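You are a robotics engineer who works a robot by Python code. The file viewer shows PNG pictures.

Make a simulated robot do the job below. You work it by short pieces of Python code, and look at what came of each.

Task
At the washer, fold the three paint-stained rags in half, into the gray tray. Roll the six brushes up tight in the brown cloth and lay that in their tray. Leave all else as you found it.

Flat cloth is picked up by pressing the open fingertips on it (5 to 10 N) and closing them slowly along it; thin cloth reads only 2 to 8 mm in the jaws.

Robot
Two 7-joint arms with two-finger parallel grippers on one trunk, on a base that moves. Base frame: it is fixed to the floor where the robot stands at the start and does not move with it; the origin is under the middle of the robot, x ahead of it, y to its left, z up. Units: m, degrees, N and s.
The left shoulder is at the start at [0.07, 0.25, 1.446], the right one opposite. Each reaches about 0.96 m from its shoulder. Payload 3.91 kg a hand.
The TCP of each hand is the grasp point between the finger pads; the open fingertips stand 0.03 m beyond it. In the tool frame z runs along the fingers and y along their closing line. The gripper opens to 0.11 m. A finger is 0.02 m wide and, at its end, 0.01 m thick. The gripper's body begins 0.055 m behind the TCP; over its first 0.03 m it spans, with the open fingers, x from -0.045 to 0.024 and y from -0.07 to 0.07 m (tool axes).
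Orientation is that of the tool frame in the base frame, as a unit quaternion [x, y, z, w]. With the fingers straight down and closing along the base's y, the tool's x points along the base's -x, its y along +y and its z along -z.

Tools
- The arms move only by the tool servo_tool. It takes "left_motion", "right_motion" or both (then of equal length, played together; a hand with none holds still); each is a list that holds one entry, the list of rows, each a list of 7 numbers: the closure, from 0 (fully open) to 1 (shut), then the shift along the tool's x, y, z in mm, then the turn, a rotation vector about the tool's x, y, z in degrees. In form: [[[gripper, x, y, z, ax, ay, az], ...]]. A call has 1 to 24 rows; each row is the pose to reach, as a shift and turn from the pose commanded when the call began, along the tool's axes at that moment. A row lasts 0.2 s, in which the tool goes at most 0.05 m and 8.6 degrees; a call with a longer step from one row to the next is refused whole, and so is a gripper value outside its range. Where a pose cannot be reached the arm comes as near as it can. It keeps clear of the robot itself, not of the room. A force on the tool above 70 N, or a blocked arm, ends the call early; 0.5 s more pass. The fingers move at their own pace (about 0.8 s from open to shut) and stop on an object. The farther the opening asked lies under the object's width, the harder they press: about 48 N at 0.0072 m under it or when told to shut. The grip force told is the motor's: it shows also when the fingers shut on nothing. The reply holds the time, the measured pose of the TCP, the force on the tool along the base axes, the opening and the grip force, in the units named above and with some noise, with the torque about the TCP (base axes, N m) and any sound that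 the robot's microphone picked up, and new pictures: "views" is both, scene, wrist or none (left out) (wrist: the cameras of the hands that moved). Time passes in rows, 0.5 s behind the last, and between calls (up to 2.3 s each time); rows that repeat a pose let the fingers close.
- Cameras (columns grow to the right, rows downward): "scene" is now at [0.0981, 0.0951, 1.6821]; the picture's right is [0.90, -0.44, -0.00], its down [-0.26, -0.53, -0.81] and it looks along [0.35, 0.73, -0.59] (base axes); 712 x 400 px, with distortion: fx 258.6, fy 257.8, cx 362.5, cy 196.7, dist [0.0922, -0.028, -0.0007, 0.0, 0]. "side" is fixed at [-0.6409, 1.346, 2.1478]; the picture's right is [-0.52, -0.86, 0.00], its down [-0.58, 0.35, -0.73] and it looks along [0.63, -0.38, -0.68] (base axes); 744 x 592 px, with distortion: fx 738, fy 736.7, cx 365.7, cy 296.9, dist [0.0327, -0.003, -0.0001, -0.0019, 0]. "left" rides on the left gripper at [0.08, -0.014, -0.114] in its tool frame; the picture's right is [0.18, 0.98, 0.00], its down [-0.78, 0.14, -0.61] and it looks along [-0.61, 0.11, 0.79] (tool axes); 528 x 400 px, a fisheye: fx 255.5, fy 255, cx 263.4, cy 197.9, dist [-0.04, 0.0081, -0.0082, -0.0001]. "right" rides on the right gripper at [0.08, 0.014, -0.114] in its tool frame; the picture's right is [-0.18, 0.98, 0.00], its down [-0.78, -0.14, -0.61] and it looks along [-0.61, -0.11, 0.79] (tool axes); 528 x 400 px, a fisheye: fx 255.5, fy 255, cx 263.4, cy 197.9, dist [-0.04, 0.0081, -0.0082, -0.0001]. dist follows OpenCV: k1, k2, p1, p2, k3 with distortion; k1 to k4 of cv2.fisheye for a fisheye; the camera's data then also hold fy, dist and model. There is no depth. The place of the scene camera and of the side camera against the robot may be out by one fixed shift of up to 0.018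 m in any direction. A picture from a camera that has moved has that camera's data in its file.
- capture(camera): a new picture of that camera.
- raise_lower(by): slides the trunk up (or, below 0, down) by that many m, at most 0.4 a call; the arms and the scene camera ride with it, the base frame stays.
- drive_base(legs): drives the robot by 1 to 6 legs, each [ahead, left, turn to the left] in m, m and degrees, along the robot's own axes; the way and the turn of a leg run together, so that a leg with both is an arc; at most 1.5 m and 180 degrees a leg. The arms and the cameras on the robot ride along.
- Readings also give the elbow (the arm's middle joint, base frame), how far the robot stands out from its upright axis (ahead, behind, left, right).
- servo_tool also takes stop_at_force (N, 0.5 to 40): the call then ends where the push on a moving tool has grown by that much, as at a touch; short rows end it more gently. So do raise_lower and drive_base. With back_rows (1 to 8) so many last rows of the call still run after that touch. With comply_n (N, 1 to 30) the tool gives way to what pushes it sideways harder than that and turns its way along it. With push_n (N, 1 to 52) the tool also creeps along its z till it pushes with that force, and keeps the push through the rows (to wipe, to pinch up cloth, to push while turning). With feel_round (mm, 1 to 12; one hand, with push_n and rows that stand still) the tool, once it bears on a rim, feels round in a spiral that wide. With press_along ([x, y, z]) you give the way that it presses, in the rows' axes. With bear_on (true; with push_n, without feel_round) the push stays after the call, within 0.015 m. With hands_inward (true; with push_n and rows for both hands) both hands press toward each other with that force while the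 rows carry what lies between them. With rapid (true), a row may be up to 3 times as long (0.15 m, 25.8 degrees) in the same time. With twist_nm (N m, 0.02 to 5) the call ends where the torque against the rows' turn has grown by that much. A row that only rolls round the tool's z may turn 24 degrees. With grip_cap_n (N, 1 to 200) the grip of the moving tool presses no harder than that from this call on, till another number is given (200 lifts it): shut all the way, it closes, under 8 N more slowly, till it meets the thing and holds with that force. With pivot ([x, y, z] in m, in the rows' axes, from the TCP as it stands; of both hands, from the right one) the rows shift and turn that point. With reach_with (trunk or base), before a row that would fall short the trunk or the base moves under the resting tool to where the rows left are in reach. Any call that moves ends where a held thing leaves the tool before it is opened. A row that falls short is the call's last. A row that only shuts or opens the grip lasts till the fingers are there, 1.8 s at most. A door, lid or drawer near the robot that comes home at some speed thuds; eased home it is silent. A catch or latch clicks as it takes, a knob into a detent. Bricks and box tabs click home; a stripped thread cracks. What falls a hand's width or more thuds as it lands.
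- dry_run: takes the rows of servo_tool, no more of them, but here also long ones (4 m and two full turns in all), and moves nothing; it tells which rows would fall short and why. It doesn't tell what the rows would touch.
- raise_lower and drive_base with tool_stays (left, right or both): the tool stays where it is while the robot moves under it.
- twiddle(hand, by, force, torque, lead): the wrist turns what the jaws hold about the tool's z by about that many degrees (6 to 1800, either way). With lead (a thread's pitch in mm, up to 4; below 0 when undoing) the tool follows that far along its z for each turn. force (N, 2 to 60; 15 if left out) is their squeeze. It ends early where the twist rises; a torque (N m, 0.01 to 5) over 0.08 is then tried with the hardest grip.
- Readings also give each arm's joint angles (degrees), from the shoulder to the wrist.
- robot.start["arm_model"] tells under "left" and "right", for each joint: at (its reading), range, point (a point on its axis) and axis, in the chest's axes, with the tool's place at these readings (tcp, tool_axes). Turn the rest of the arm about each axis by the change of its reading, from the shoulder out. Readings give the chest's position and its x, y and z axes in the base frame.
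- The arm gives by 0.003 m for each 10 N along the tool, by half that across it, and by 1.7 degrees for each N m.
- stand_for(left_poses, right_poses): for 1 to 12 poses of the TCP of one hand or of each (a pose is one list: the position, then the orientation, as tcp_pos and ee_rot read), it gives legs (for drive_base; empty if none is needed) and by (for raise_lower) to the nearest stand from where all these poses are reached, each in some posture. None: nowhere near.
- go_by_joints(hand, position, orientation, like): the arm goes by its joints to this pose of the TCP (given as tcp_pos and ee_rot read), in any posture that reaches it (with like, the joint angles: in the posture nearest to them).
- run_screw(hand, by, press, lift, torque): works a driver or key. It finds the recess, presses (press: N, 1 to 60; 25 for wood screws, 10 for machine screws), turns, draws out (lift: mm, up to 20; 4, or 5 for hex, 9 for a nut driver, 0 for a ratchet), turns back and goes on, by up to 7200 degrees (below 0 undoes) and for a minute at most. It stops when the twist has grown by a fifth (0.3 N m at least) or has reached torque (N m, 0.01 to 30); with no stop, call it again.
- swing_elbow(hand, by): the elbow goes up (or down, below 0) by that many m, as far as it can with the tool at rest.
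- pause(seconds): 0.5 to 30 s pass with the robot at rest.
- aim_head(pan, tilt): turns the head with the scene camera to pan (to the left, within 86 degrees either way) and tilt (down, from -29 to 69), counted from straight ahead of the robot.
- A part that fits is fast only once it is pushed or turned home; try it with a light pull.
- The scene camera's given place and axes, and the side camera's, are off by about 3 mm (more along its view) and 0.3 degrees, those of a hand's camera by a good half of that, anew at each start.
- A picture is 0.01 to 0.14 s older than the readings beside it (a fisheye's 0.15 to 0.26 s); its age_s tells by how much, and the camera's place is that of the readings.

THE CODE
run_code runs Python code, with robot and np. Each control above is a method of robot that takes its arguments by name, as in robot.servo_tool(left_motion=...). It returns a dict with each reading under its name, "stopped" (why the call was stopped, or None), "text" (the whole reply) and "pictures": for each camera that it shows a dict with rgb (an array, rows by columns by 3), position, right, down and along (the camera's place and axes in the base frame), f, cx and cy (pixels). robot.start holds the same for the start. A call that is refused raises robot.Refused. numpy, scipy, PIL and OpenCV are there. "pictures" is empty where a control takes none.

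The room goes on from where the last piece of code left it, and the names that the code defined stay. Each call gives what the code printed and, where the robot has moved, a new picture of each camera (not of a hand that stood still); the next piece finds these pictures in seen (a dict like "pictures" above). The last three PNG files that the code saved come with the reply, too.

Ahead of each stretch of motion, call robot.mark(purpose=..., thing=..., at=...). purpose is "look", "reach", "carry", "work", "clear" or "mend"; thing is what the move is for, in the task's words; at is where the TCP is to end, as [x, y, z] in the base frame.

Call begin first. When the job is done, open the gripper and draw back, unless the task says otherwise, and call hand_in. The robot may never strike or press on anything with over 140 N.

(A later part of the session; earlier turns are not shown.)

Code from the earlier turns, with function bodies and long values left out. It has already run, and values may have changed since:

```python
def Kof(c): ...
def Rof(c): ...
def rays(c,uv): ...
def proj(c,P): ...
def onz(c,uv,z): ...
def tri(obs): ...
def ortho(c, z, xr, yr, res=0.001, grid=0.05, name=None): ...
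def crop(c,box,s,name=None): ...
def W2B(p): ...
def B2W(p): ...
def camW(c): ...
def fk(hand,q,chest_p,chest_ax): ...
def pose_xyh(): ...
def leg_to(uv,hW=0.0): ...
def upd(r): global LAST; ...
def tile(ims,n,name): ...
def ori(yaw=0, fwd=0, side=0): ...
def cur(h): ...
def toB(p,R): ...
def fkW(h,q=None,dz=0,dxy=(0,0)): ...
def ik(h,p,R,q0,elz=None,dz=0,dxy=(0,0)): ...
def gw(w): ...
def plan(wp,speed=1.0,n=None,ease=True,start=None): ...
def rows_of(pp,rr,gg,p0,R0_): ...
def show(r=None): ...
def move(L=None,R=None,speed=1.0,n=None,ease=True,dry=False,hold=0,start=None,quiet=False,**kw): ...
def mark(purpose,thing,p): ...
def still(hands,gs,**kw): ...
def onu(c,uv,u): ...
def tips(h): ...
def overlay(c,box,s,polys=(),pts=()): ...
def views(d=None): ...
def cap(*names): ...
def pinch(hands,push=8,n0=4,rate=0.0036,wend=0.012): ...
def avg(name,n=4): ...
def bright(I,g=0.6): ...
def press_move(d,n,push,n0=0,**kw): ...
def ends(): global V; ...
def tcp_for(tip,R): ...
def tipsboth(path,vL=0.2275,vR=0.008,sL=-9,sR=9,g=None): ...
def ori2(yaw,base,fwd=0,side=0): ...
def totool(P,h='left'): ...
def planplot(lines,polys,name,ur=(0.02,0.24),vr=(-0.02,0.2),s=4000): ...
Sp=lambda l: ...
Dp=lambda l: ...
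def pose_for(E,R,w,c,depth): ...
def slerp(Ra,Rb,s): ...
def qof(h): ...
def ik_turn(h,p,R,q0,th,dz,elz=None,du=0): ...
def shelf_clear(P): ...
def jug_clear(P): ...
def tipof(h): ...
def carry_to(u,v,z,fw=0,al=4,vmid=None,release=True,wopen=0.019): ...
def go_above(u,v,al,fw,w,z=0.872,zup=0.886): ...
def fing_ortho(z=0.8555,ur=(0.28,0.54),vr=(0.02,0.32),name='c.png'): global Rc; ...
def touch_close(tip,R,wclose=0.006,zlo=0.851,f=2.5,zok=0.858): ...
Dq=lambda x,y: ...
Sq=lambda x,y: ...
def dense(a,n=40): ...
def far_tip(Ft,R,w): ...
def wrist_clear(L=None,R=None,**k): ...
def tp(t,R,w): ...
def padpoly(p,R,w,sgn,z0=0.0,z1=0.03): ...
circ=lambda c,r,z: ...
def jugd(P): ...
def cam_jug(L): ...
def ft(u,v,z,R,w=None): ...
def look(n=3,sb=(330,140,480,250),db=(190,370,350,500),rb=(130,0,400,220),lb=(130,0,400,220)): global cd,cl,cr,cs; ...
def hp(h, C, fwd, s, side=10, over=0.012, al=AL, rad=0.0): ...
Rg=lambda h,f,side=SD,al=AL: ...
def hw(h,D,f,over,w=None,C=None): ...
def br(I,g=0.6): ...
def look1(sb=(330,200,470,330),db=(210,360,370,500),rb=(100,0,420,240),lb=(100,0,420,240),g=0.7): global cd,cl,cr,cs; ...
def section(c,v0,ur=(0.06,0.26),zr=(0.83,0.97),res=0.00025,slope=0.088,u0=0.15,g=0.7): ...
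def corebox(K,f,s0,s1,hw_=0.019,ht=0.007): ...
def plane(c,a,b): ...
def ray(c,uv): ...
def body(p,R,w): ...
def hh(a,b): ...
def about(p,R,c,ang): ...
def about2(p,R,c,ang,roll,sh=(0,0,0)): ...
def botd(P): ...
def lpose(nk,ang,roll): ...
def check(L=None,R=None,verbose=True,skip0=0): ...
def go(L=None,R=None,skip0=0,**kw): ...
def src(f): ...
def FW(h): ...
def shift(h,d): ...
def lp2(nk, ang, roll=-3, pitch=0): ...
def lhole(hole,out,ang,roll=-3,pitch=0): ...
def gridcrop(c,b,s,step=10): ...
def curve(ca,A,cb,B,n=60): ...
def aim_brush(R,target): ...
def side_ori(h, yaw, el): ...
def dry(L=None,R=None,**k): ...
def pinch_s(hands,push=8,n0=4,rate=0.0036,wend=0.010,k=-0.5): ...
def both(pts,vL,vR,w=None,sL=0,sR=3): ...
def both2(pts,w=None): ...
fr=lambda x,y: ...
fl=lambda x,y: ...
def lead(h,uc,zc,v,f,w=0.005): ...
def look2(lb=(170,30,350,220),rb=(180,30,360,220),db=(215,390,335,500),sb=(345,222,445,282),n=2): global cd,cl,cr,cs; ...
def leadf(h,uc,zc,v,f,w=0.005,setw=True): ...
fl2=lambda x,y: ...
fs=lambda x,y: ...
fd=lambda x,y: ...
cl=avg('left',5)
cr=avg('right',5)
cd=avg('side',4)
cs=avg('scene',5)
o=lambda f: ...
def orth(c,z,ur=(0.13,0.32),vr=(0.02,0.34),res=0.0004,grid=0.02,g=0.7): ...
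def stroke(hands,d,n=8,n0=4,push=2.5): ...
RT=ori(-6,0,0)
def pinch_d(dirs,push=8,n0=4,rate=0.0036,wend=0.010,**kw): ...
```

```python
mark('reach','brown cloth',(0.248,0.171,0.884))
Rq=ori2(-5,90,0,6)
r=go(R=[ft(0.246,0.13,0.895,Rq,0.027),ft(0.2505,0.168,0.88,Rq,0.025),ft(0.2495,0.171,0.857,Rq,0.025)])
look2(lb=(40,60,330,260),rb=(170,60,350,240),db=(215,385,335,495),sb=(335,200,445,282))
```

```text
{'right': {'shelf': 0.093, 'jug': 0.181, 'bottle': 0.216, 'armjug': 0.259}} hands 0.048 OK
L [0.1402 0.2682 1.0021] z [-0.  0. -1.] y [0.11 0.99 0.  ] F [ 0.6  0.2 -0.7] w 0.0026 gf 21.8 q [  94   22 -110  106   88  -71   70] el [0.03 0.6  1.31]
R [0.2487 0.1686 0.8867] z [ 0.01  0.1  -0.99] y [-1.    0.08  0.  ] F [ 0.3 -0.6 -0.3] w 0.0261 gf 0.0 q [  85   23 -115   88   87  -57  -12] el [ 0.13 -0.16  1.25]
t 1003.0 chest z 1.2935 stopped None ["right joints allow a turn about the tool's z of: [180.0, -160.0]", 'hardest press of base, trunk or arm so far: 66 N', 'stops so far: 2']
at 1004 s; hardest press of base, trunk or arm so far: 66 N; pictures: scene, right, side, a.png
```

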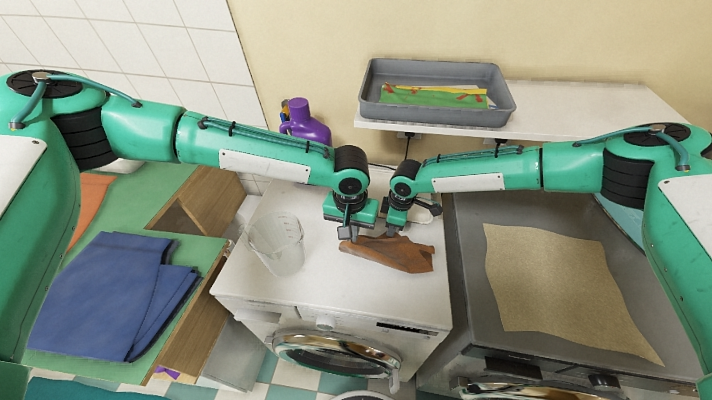

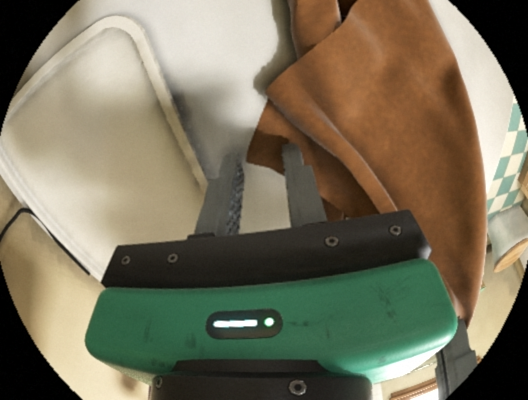

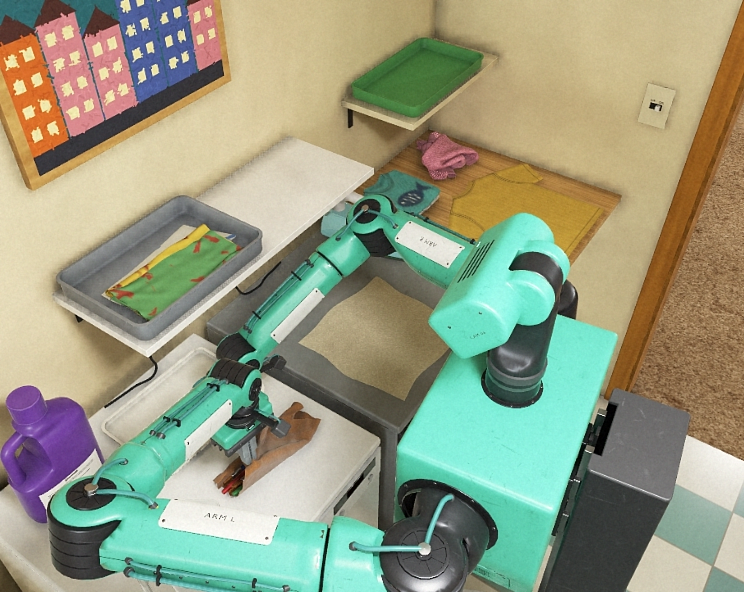

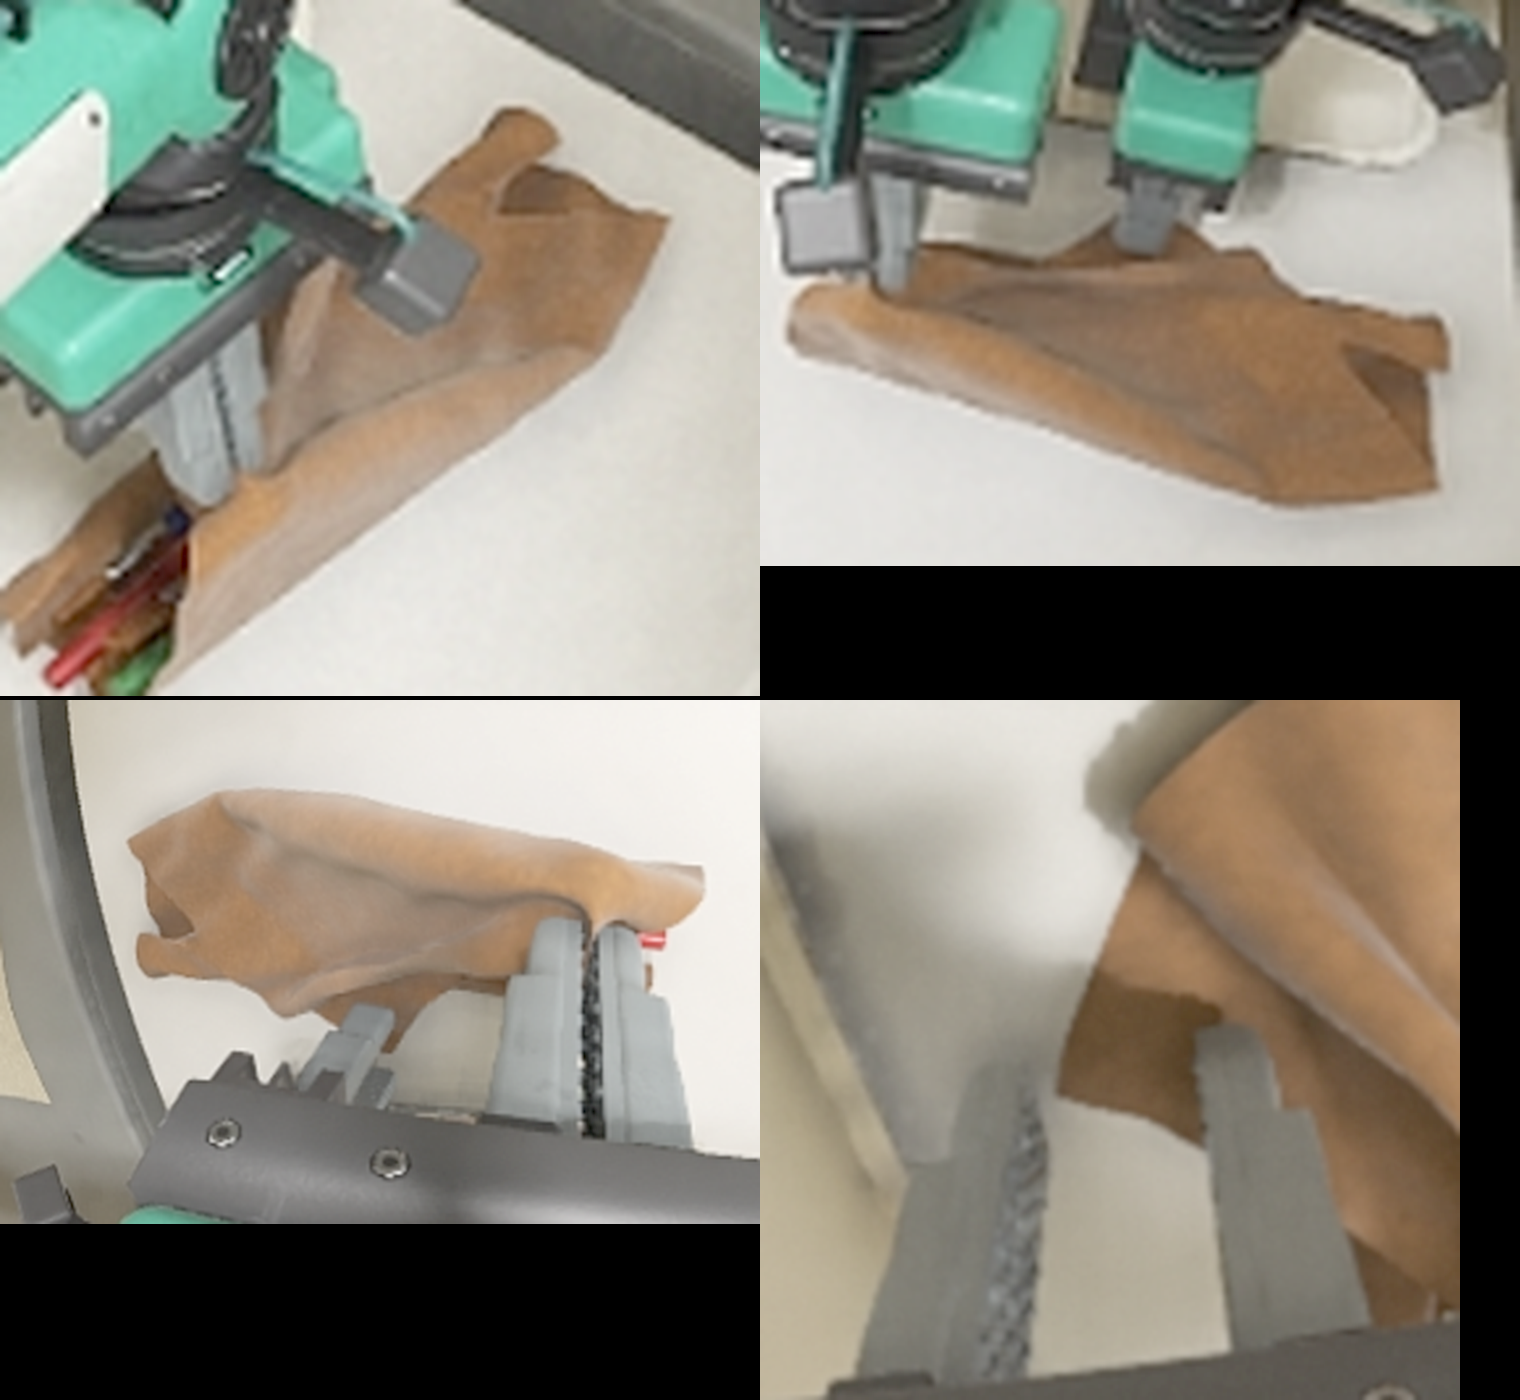

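```python
Rq=ori2(-5,90,0,3)
r=go(R=[ft(0.2445,0.170,0.853,Rq,0.0225)],n=2,quiet=True)
r=pinch_d({'right':(-0.4,0,0)},push=8,n0=3)
print(tipof('right'))
look2(lb=(40,60,330,260),rb=(170,60,350,240),db=(215,385,335,495),sb=(335,200,445,282))
```

```text
{'right': {'shelf': 0.113, 'jug': 0.177, 'bottle': 0.215, 'armjug': 0.252}} hands 0.055 OK
L [0.1395 0.2684 1.0022] z [-0.  0. -1.] y [0.11 0.99 0.  ] F [ 0.5  0.1 -0.8] w 0.0026 gf 21.4 q [  94   22 -110  106   88  -71   70] el [0.03 0.6  1.31]
R [0.2397 0.1686 0.8779] z [-0.    0.05 -1.  ] y [-1.    0.09  0.  ] F [ 0.2 -0.6  8.3] w 0.002 gf 22.2 q [  84   22 -116   87   86  -59  -10] el [ 0.14 -0.15  1.25]
t 1011.8 chest z 1.2936 stopped None ["right joints allow a turn about the tool's z of: [180.0, -160.0]", 'hardest press of base, trunk or arm so far: 66 N', 'stops so far: 2']
[0.2396 0.1701 0.8479]
at 1012 s; hardest press of base, trunk or arm so far: 66 N; pictures: scene, right, side, a.png
```

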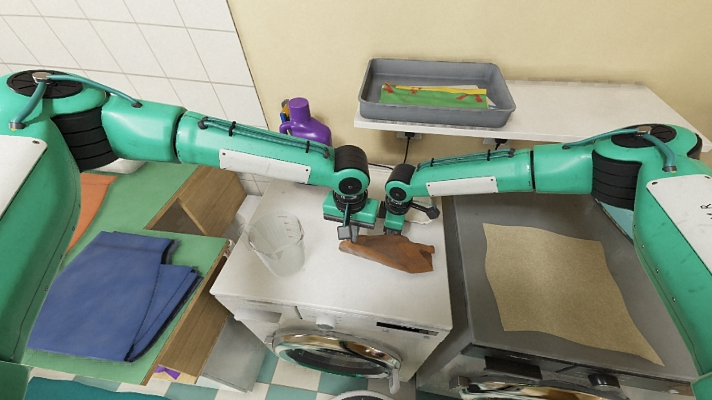

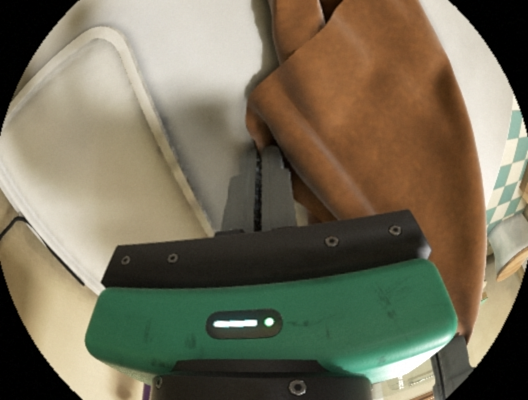

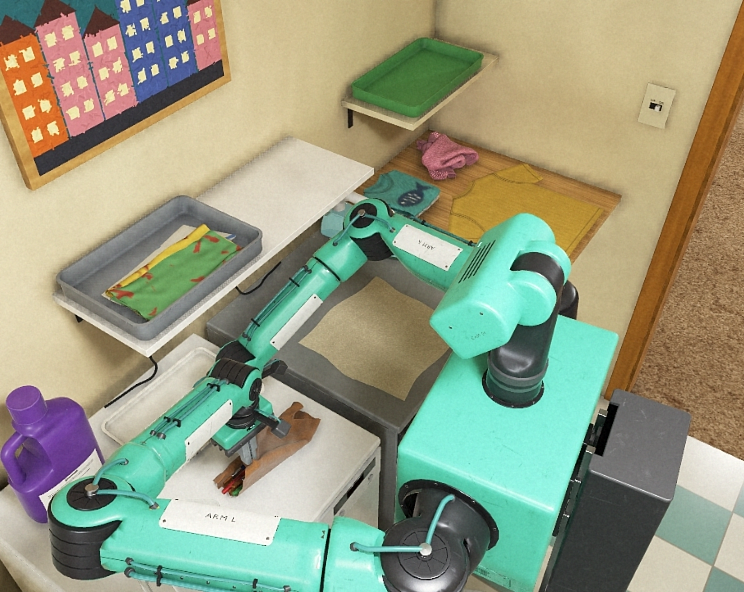

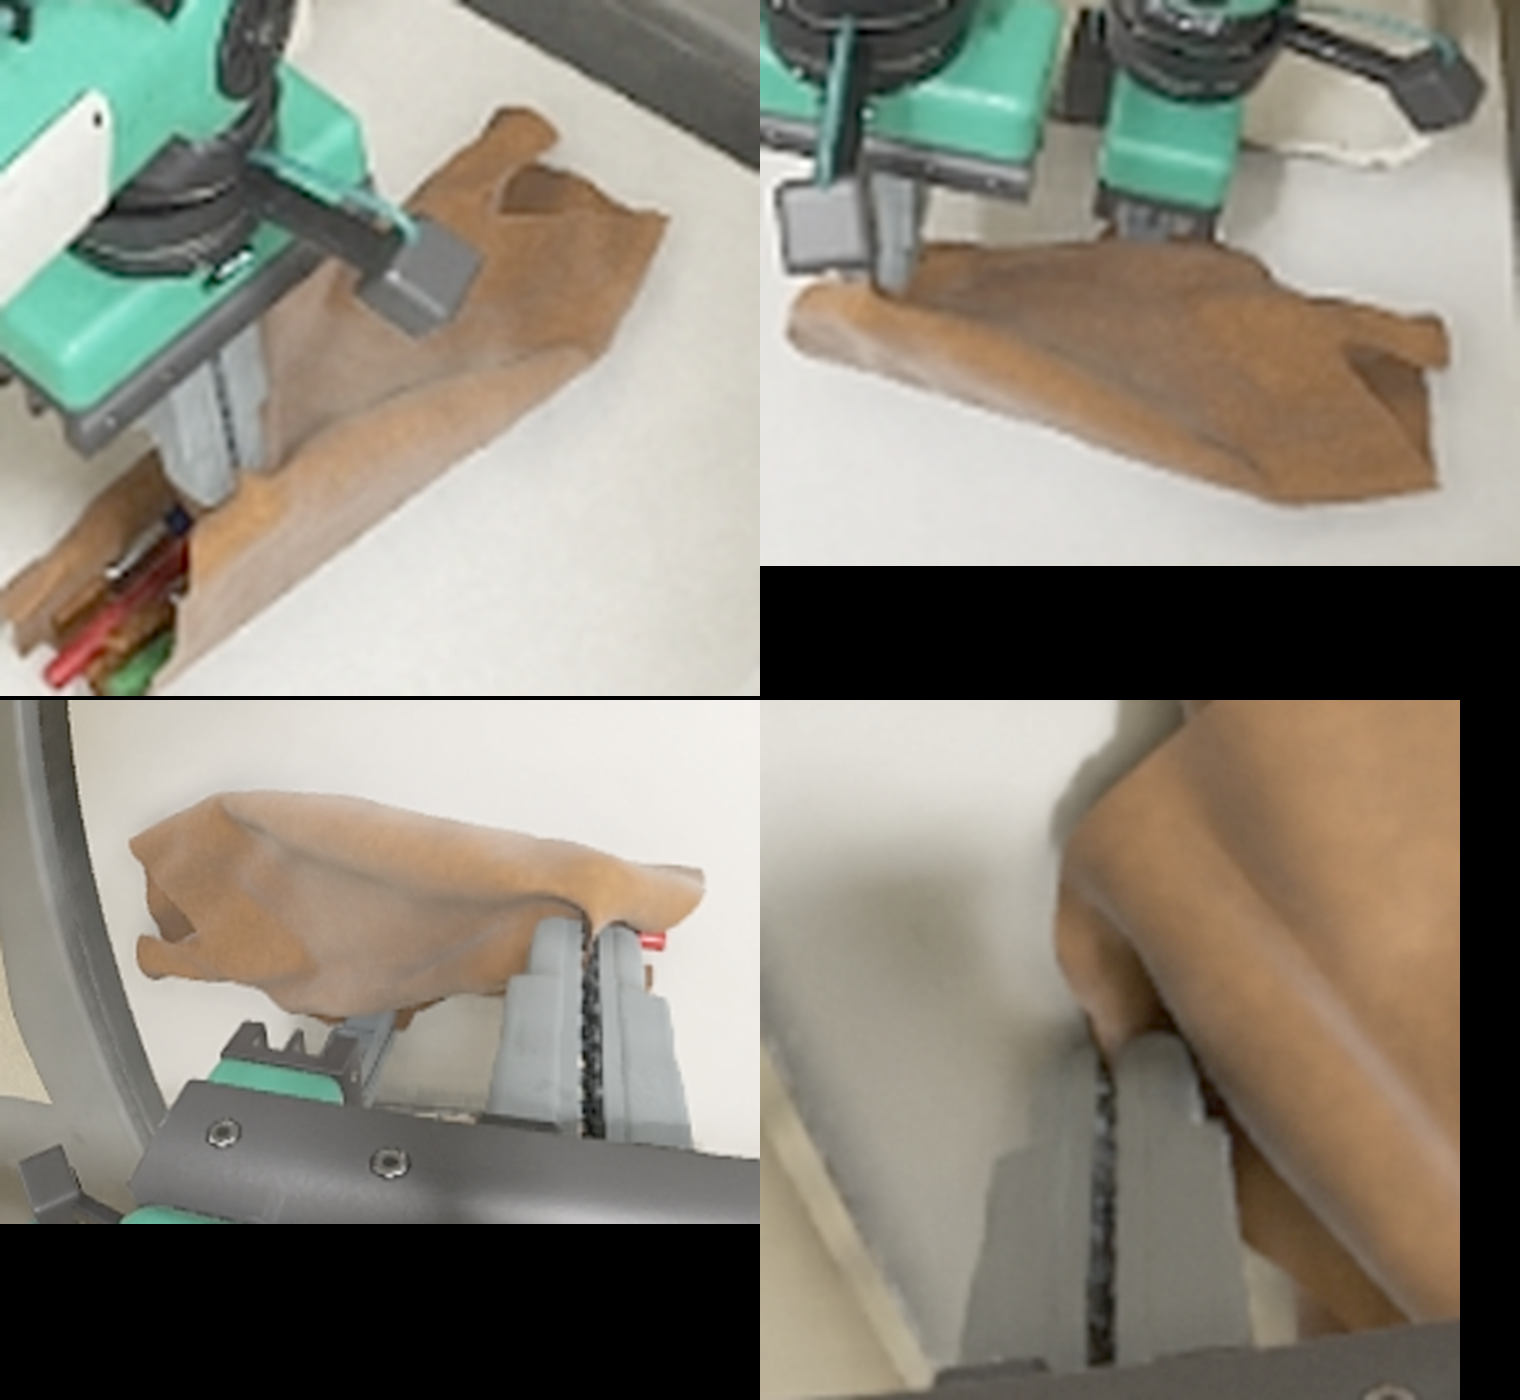

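```python
mark('mend','brown cloth',(0.09,0.06,1.0))
R=[ft(0.238,0.15,0.895,ori2(-10,90,0,4)),ft(0.20,0.10,0.955,ori2(-18,90,0,4)),ft(0.14,0.068,0.985,ori2(-20,90,0,4)),ft(0.07,0.062,0.975,ori2(-20,90,0,4))]
L=[ft(0.14,0.268,0.970,RT),ft(0.135,0.268,0.968,RT),ft(0.115,0.268,0.962,RT),ft(0.07,0.268,0.945,RT)]
r=go(L=L,R=R,speed=0.7)
look2(lb=(40,60,400,260),rb=(60,60,400,260),db=(195,385,345,525),sb=(325,200,455,302))
```

```text
{'left': {'shelf': 0.193, 'jug': 0.052, 'bottle': 0.23, 'armjug': 0.201}, 'right': {'shelf': 0.104, 'jug': 0.183, 'bottle': 0.228, 'armjug': 0.266}} hands 0.028 OK
L [0.0701 0.2667 0.9754] z [ 0. -0. -1.] y [ 0.11  0.99 -0.  ] F [ 0.6 -4.2  0. ] w 0.0026 gf 21.6 q [  92   23 -113  117   81  -69   81] el [0.03 0.61 1.3 ]
R [0.0683 0.0589 1.0022] z [ 0.02  0.07 -1.  ] y [-0.94  0.34  0.  ] F [ 0.4  4.2 -0.9] w 0.0017 gf 22.3 q [  97   45 -118  132   76  -66   26] el [ 0.07 -0.3   1.32]
t 1014.7 chest z 1.2944 stopped None ["left joints allow a turn about the tool's z of: [250.0, -90.0]", "right joints allow a turn about the tool's z of: [150.0, -200.0]", 'hardest press of base, trunk or arm so far: 66 N', 'stops so far: 2']
at 1015 s; hardest press of base, trunk or arm so far: 66 N; pictures: scene, right, left, side, a.png
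```

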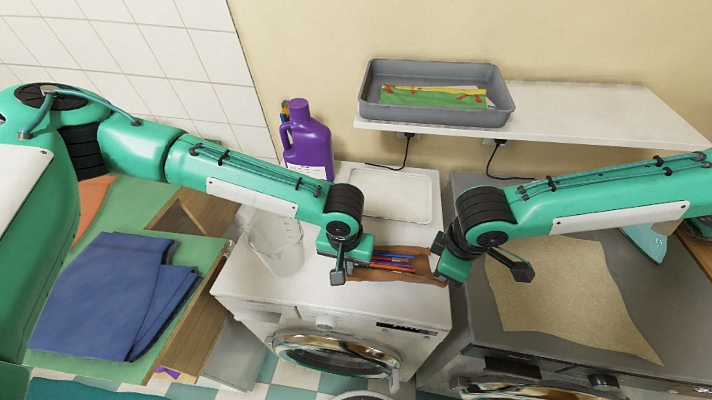

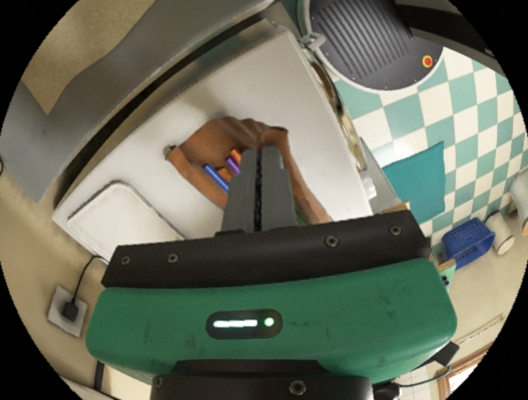

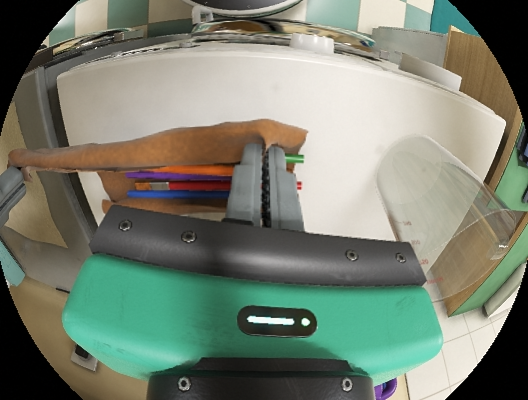

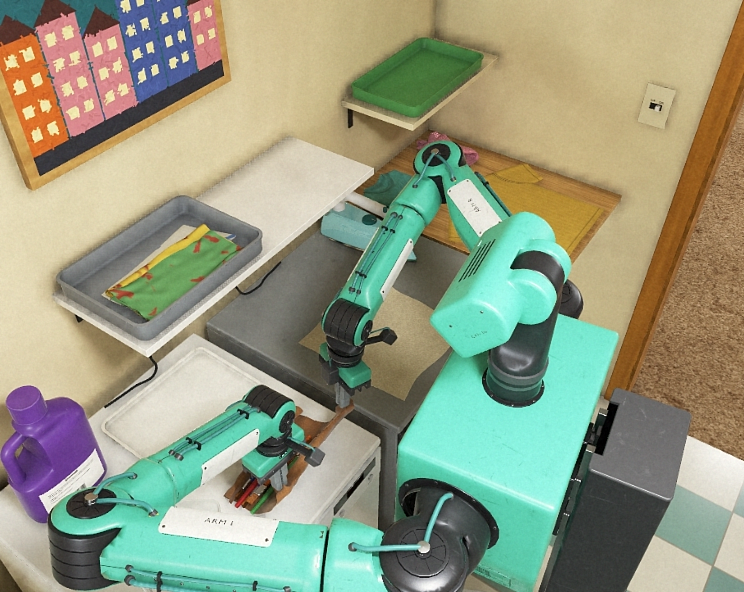

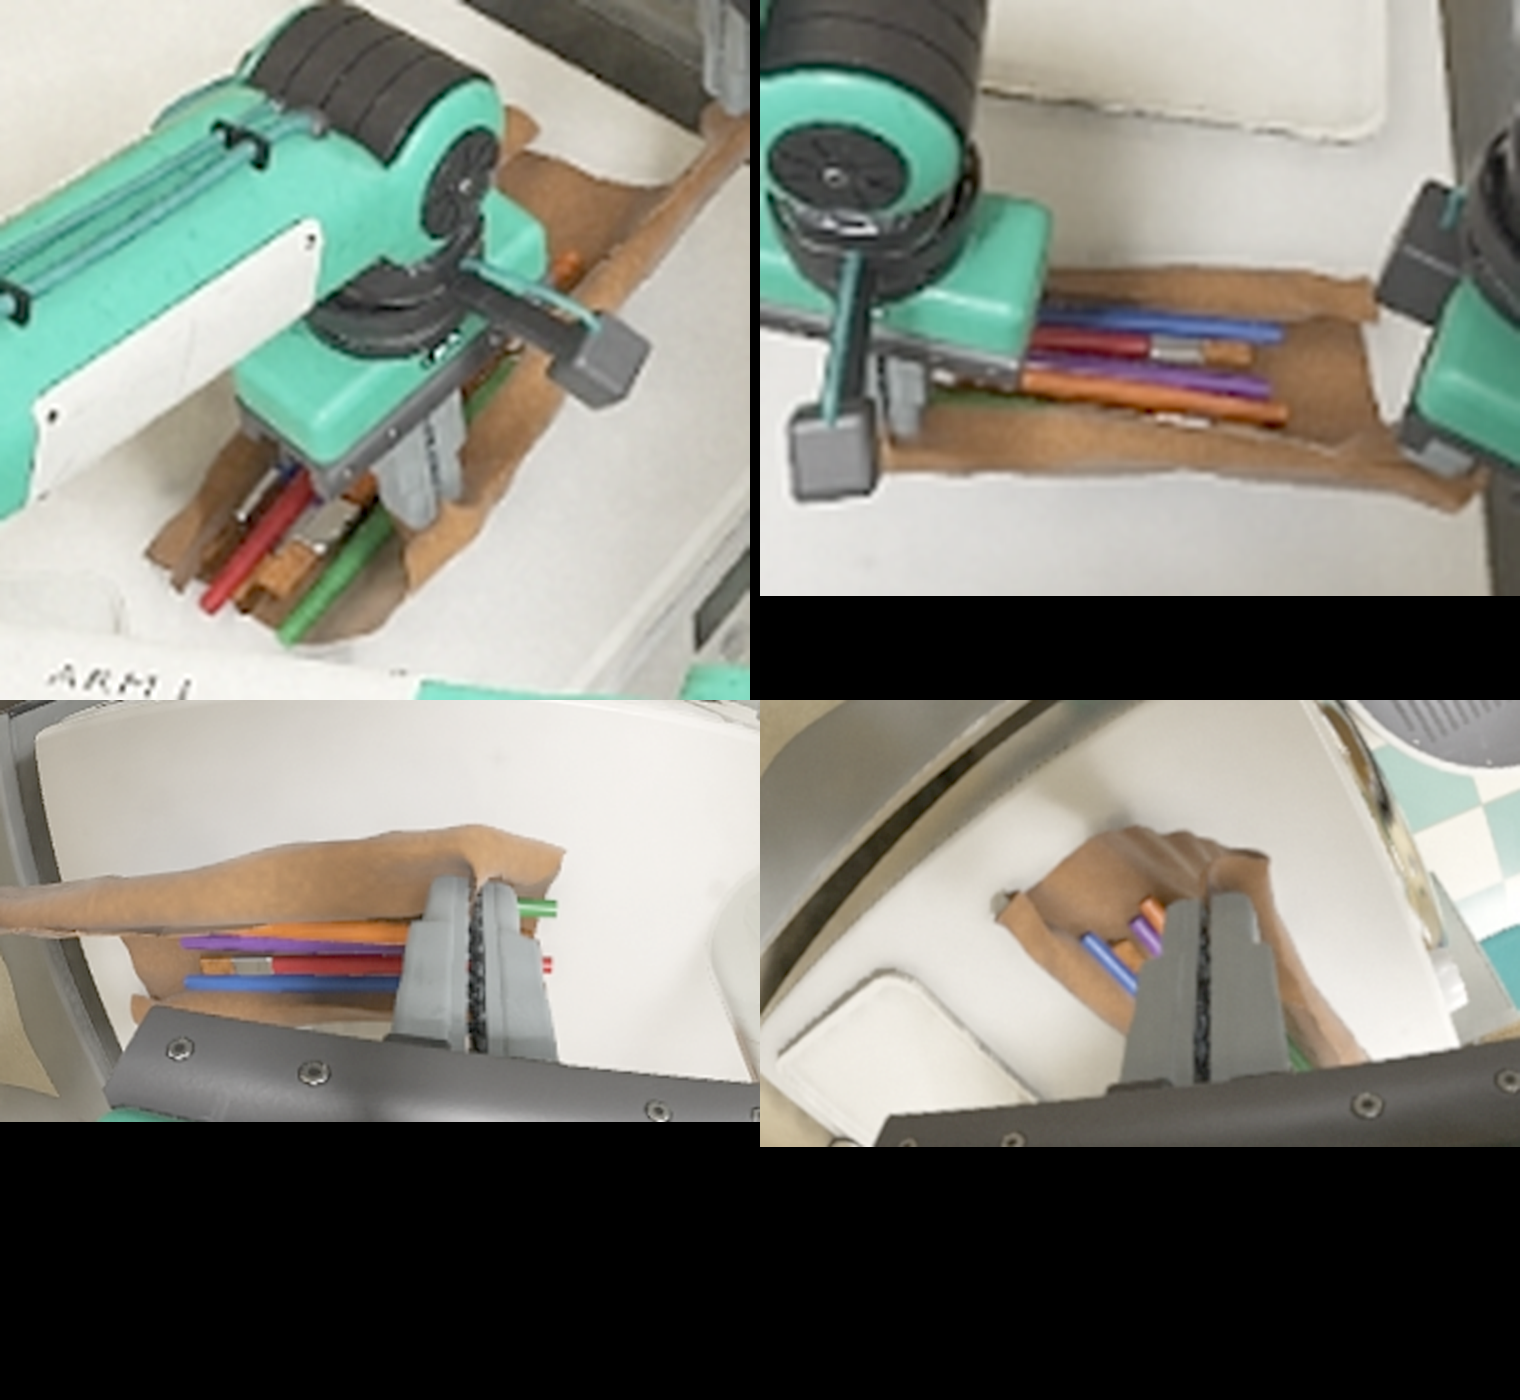

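```python
mark('mend','brown cloth',(-0.015,0.068,0.895))
RRr=ori2(-20,90,0,4)
R=[ft(0.045,0.069,0.955,RRr),ft(0.005,0.068,0.915,RRr),ft(-0.015,0.067,0.868,RRr)]
L=[ft(0.052,0.267,0.932,RT),ft(0.025,0.268,0.90,RT),ft(0.012,0.268,0.866,RT)]
r=go(L=L,R=R,speed=0.7)
look2(lb=(40,60,400,260),rb=(60,20,400,260),db=(205,385,365,545),sb=(325,215,455,322))
```

```text
{'left': {'shelf': 0.274, 'jug': 0.056, 'bottle': 0.312, 'armjug': 0.148}, 'right': {'shelf': 0.199, 'jug': 0.276, 'bottle': 0.423, 'armjug': 0.358}} hands 0.084 OK
L [0.012  0.2691 0.8947] z [ 0.  0. -1.] y [0.11 0.99 0.  ] F [ 0.5 -0.8 -0.4] w 0.0026 gf 21.6 q [  84   21 -120  120   67  -66   91] el [0.03 0.6  1.25]
R [-0.0147  0.065   0.8965] z [ 0.02  0.06 -1.  ] y [-0.94  0.34  0.  ] F [ 0.4  1.  -0.1] w 0.0017 gf 21.8 q [  82   39 -125  135   52  -65   44] el [ 0.09 -0.27  1.24]
t 1016.4 chest z 1.2941 stopped None ["left joints allow a turn about the tool's z of: [270.0, -120.0]", "right joints allow a turn about the tool's z of: [180.0, -230.0]", 'hardest press of base, trunk or arm so far: 66 N', 'stops so far: 2']
at 1016 s; hardest press of base, trunk or arm so far: 66 N; pictures: scene, right, left, side, a.png
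```

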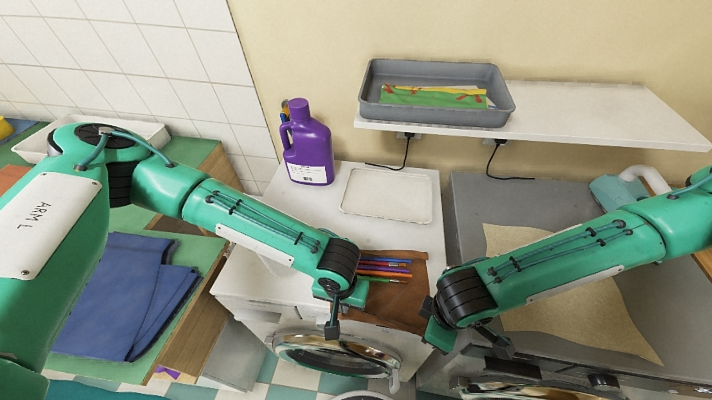

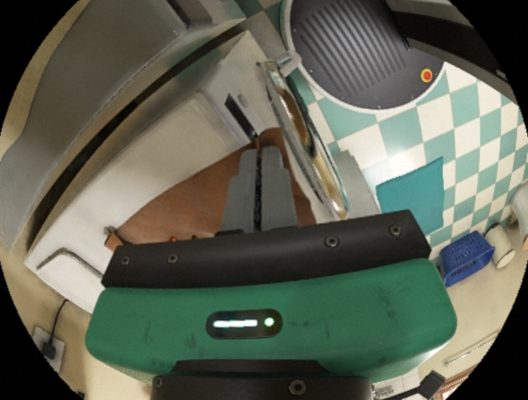

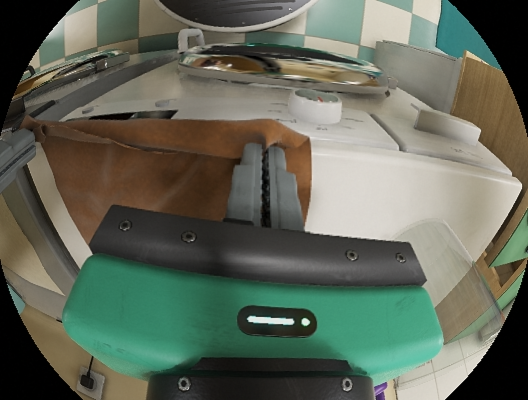

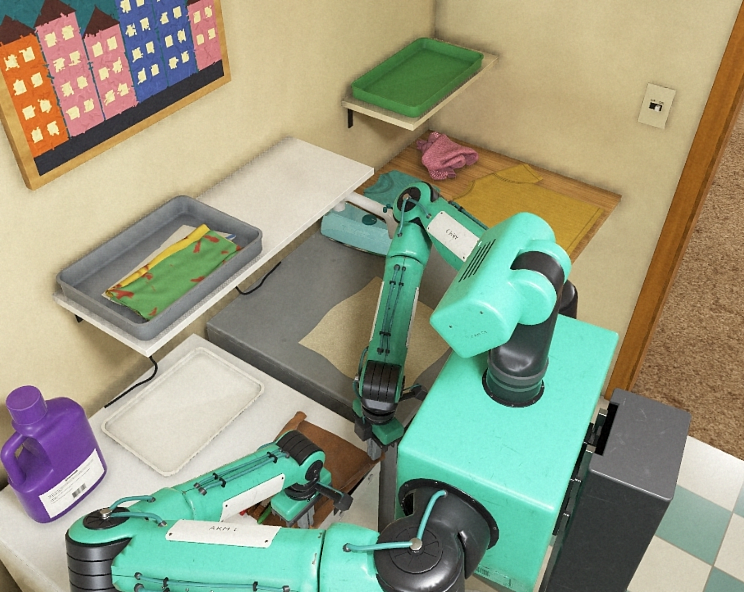

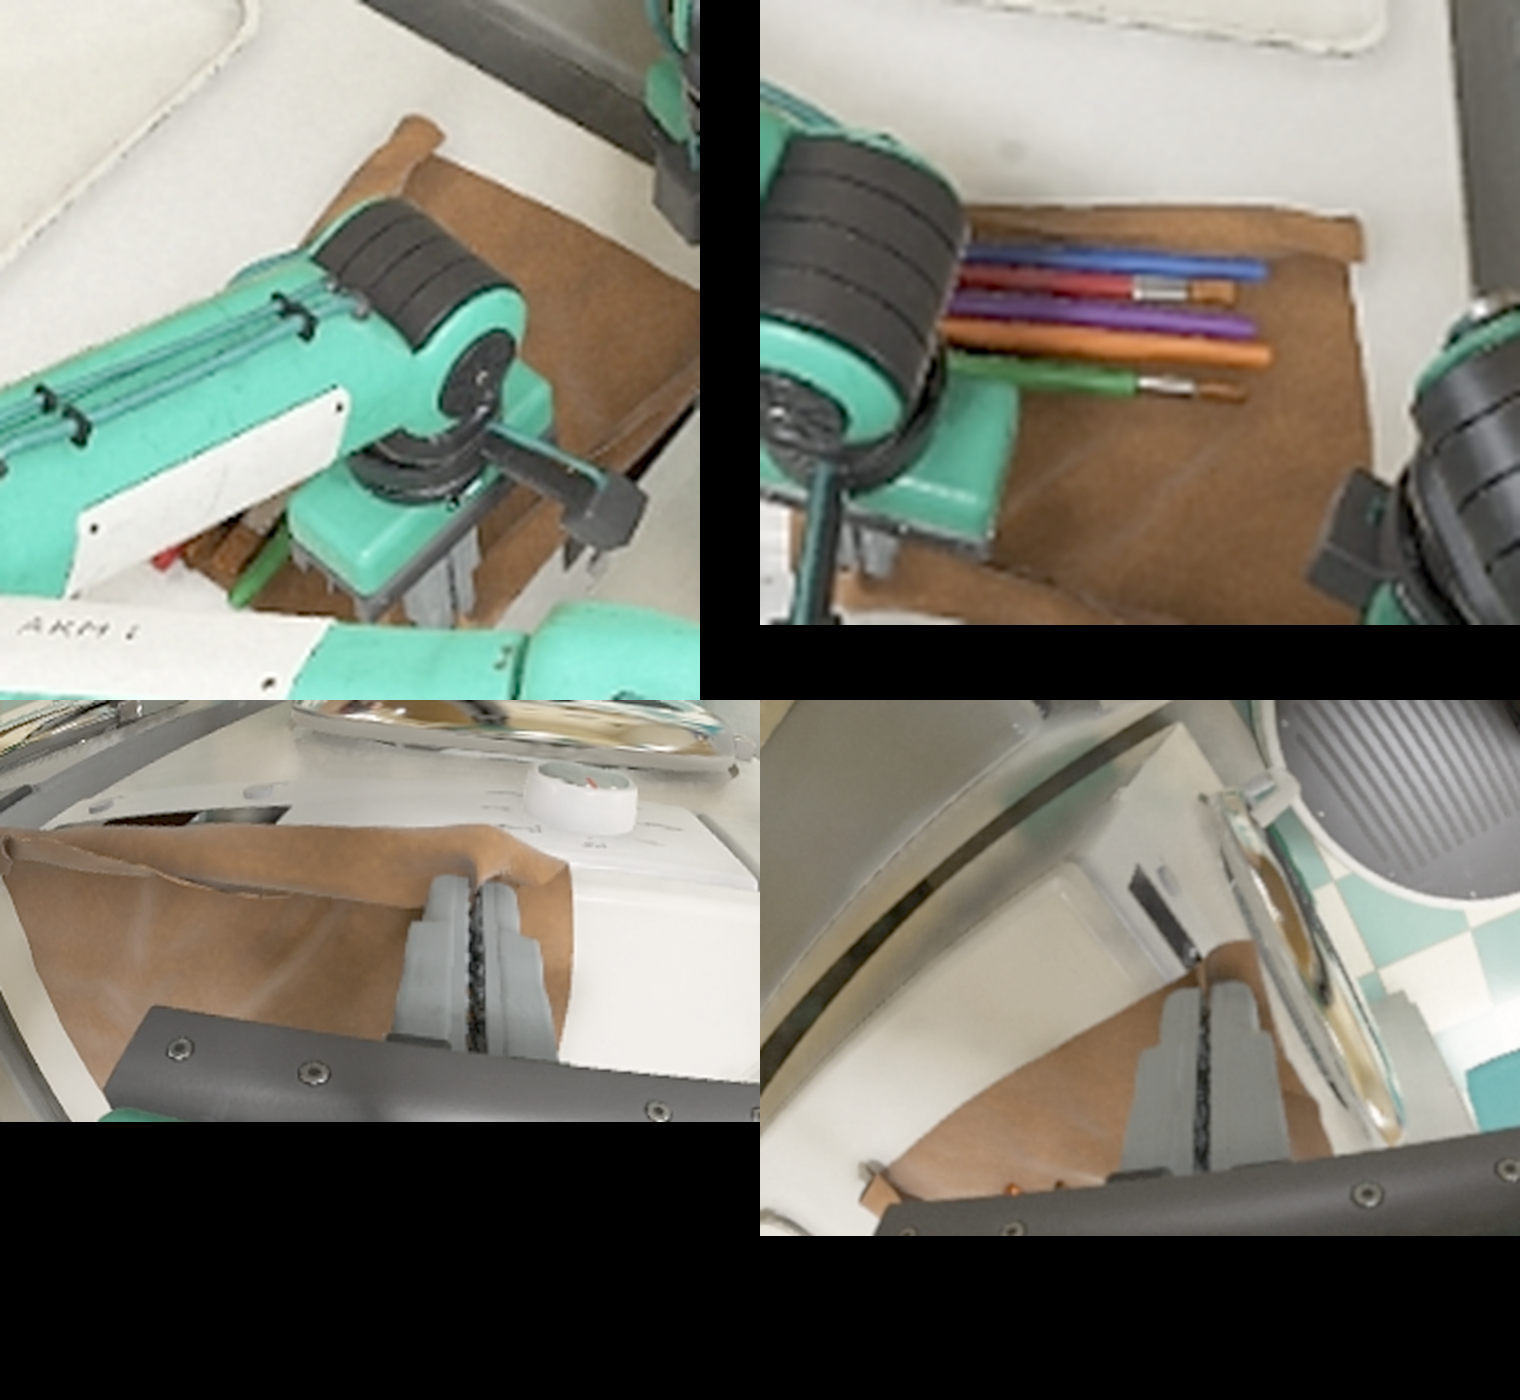

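```python
mark('clear','brown cloth',(0.16,0.09,0.97))
r=go(L=[ft(0.004,0.268,0.862,RT,0.002),ft(0.002,0.270,0.863,RT,0.03)],R=[ft(-0.024,0.068,0.862,RRr,0.002),ft(-0.026,0.068,0.862,RRr,0.028)],n=4,quiet=True)
L=[ft(-0.004,0.272,0.89,RT,0.03),ft(0.07,0.275,0.945,ori2(0,-30,0,0),0.035),ft(0.16,0.285,0.97,ori2(0,-60,0,0),0.04),ft(0.225,0.315,0.96,ori2(0,-90,0,-5),0.04)]
R=[ft(-0.03,0.068,0.89,RRr,0.03),ft(0.04,0.085,0.93,ori2(-12,90,0,4),0.035),ft(0.11,0.11,0.94,ori2(-5,90,0,3),0.04),ft(0.155,0.135,0.935,ori2(0,90,0,2),0.04)]
r=go(L=L,R=R)
look2(lb=(60,40,330,240),rb=(150,40,460,260),db=(195,385,345,535),sb=(325,225,445,335))
```

```text
{'left': {'shelf': 0.319, 'jug': 0.075, 'bottle': 0.361, 'armjug': 0.137}, 'right': {'shelf': 0.227, 'jug': 0.298, 'bottle': 0.474, 'armjug': 0.356}} hands 0.088 OK
{'left': {'shelf': 0.116, 'jug': 0.046, 'bottle': 0.11, 'armjug': 0.16}, 'right': {'shelf': 0.18, 'jug': 0.194, 'bottle': 0.285, 'armjug': 0.29}} hands 0.074 OK
L [0.2251 0.3164 0.9905] z [-0.   -0.09 -1.  ] y [ 1. -0. -0.] F [ 0.3  0.2 -0.2] w 0.0403 gf 0.1 q [  93   25 -110   92   94  -66  -32] el [0.02 0.62 1.31]
R [0.1548 0.1345 0.9659] z [ 0.01  0.03 -1.  ] y [-1.    0.   -0.01] F [ 0.4 -0.6 -0.1] w 0.0403 gf 0.2 q [  94   30 -117  111   84  -64   -1] el [ 0.12 -0.21  1.31]
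t 1021.2 chest z 1.2949 stopped None ["left joints allow a turn about the tool's z of: [140.0, -220.0]", "right joints allow a turn about the tool's z of: [170.0, -170.0]", 'hardest press of base, trunk or arm so far: 66 N', 'stops so far: 2']
at 1021 s; hardest press of base, trunk or arm so far: 66 N; pictures: scene, right, left, side, a.png
```

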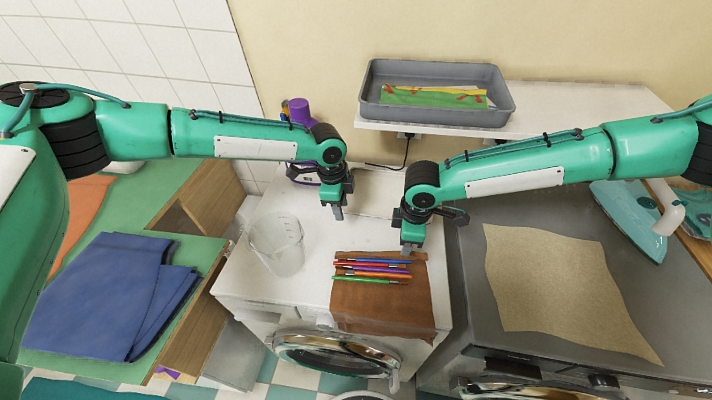

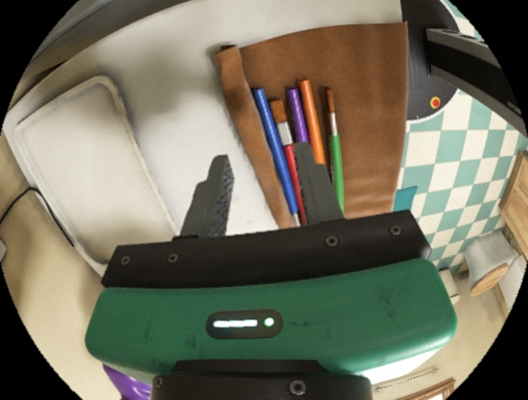

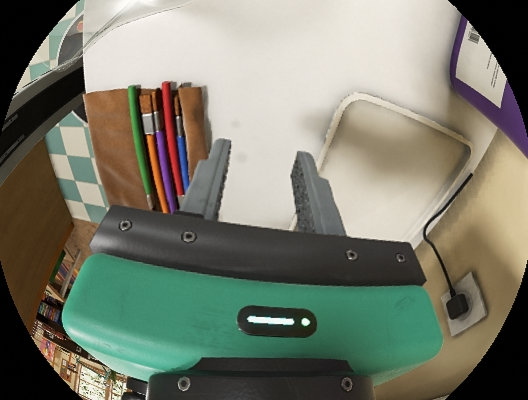

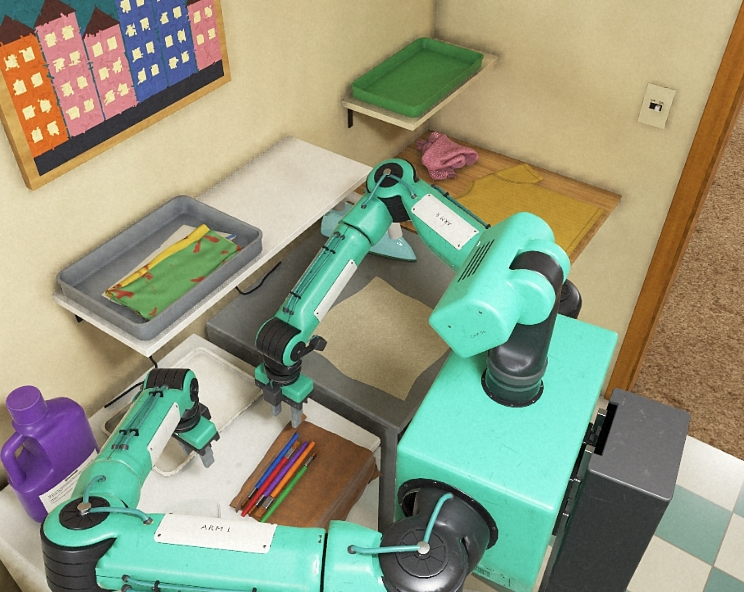

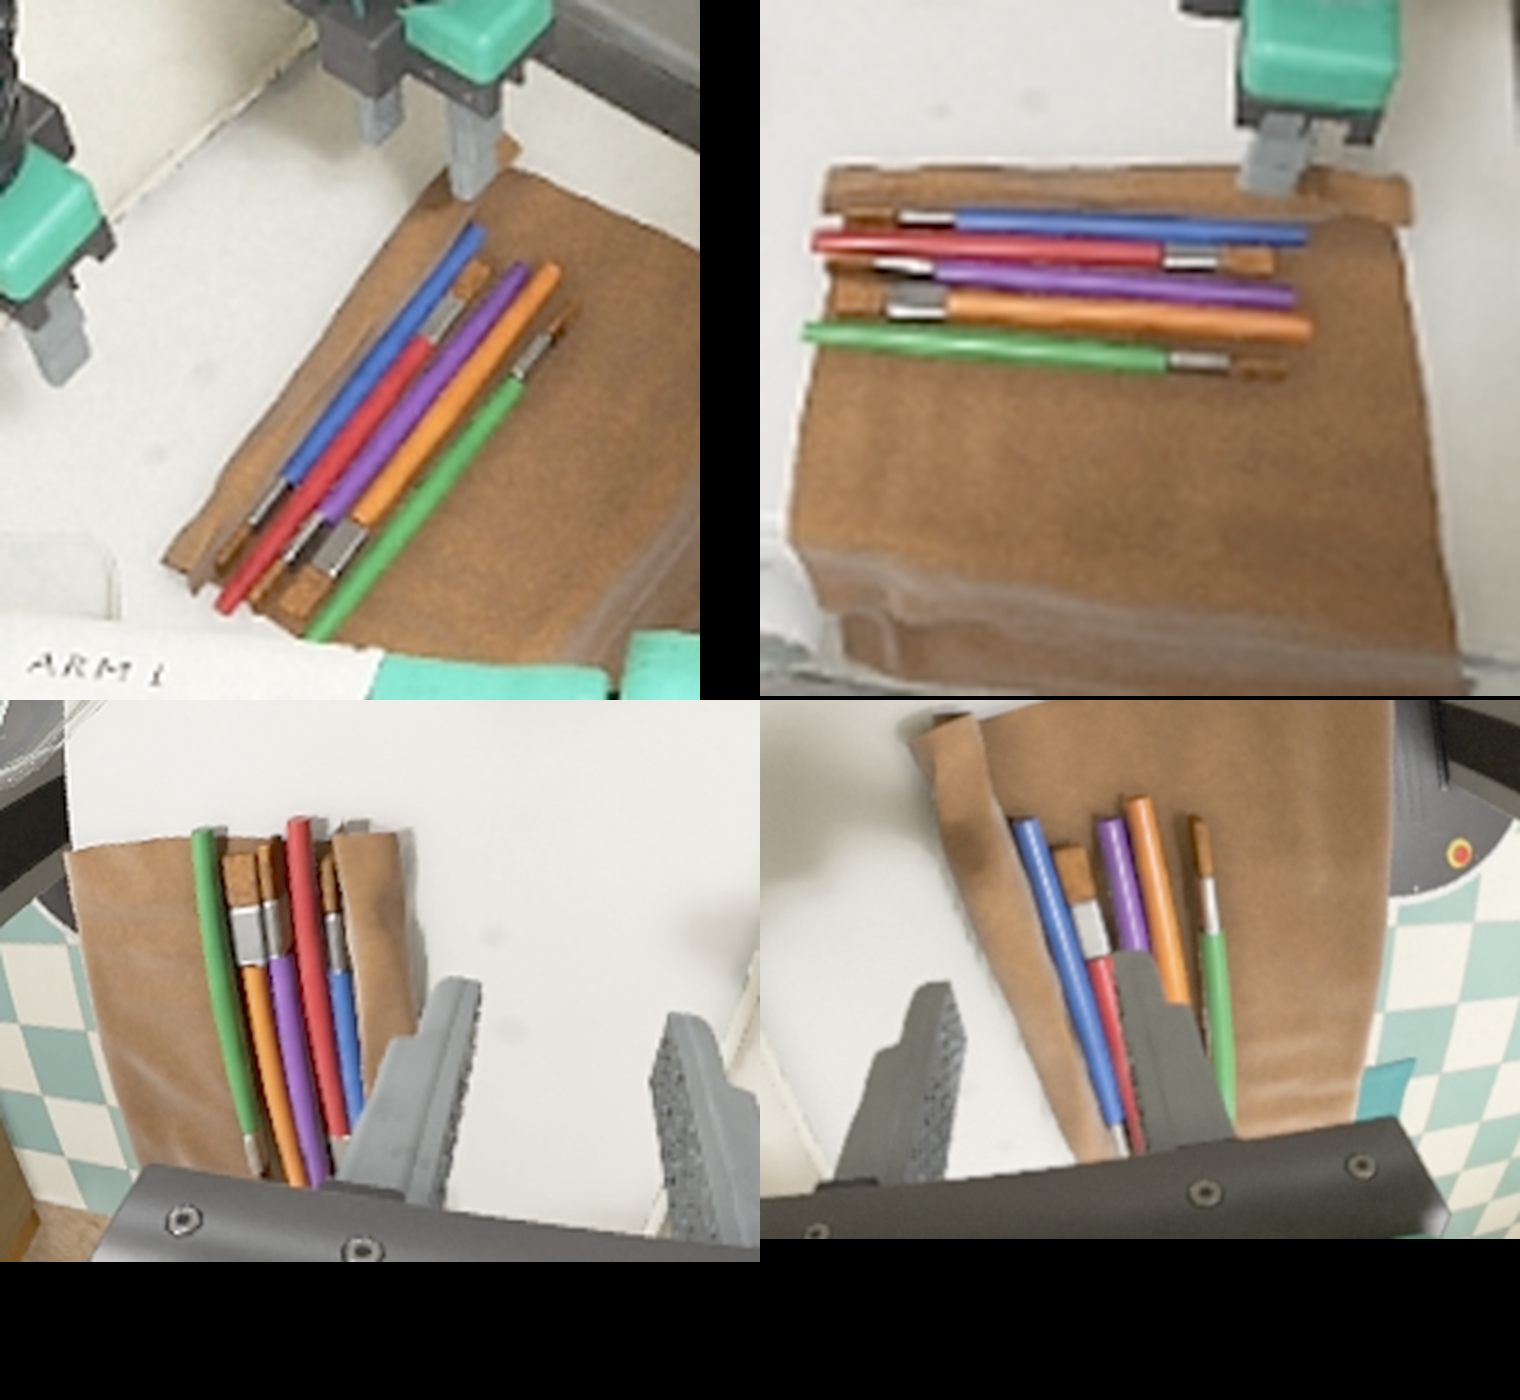

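```python
U=(0.06,0.23);V=(0.02,0.34)
tile([orth(cl,0.861,U,V,0.00035),orth(cr,0.856,U,V,0.00035),orth(cs,0.859,U,V,0.00035),orth(cd,0.859,U,V,0.00035)],2,'b.png')
tile([br(crop(cl,(150,70,230,140),11),0.5),br(crop(cr,(200,35,290,115),10),0.5)],2,'c.png')
```

```text
at 1021 s; hardest press of base, trunk or arm so far: 66 N; pictures: b.png, c.png
```

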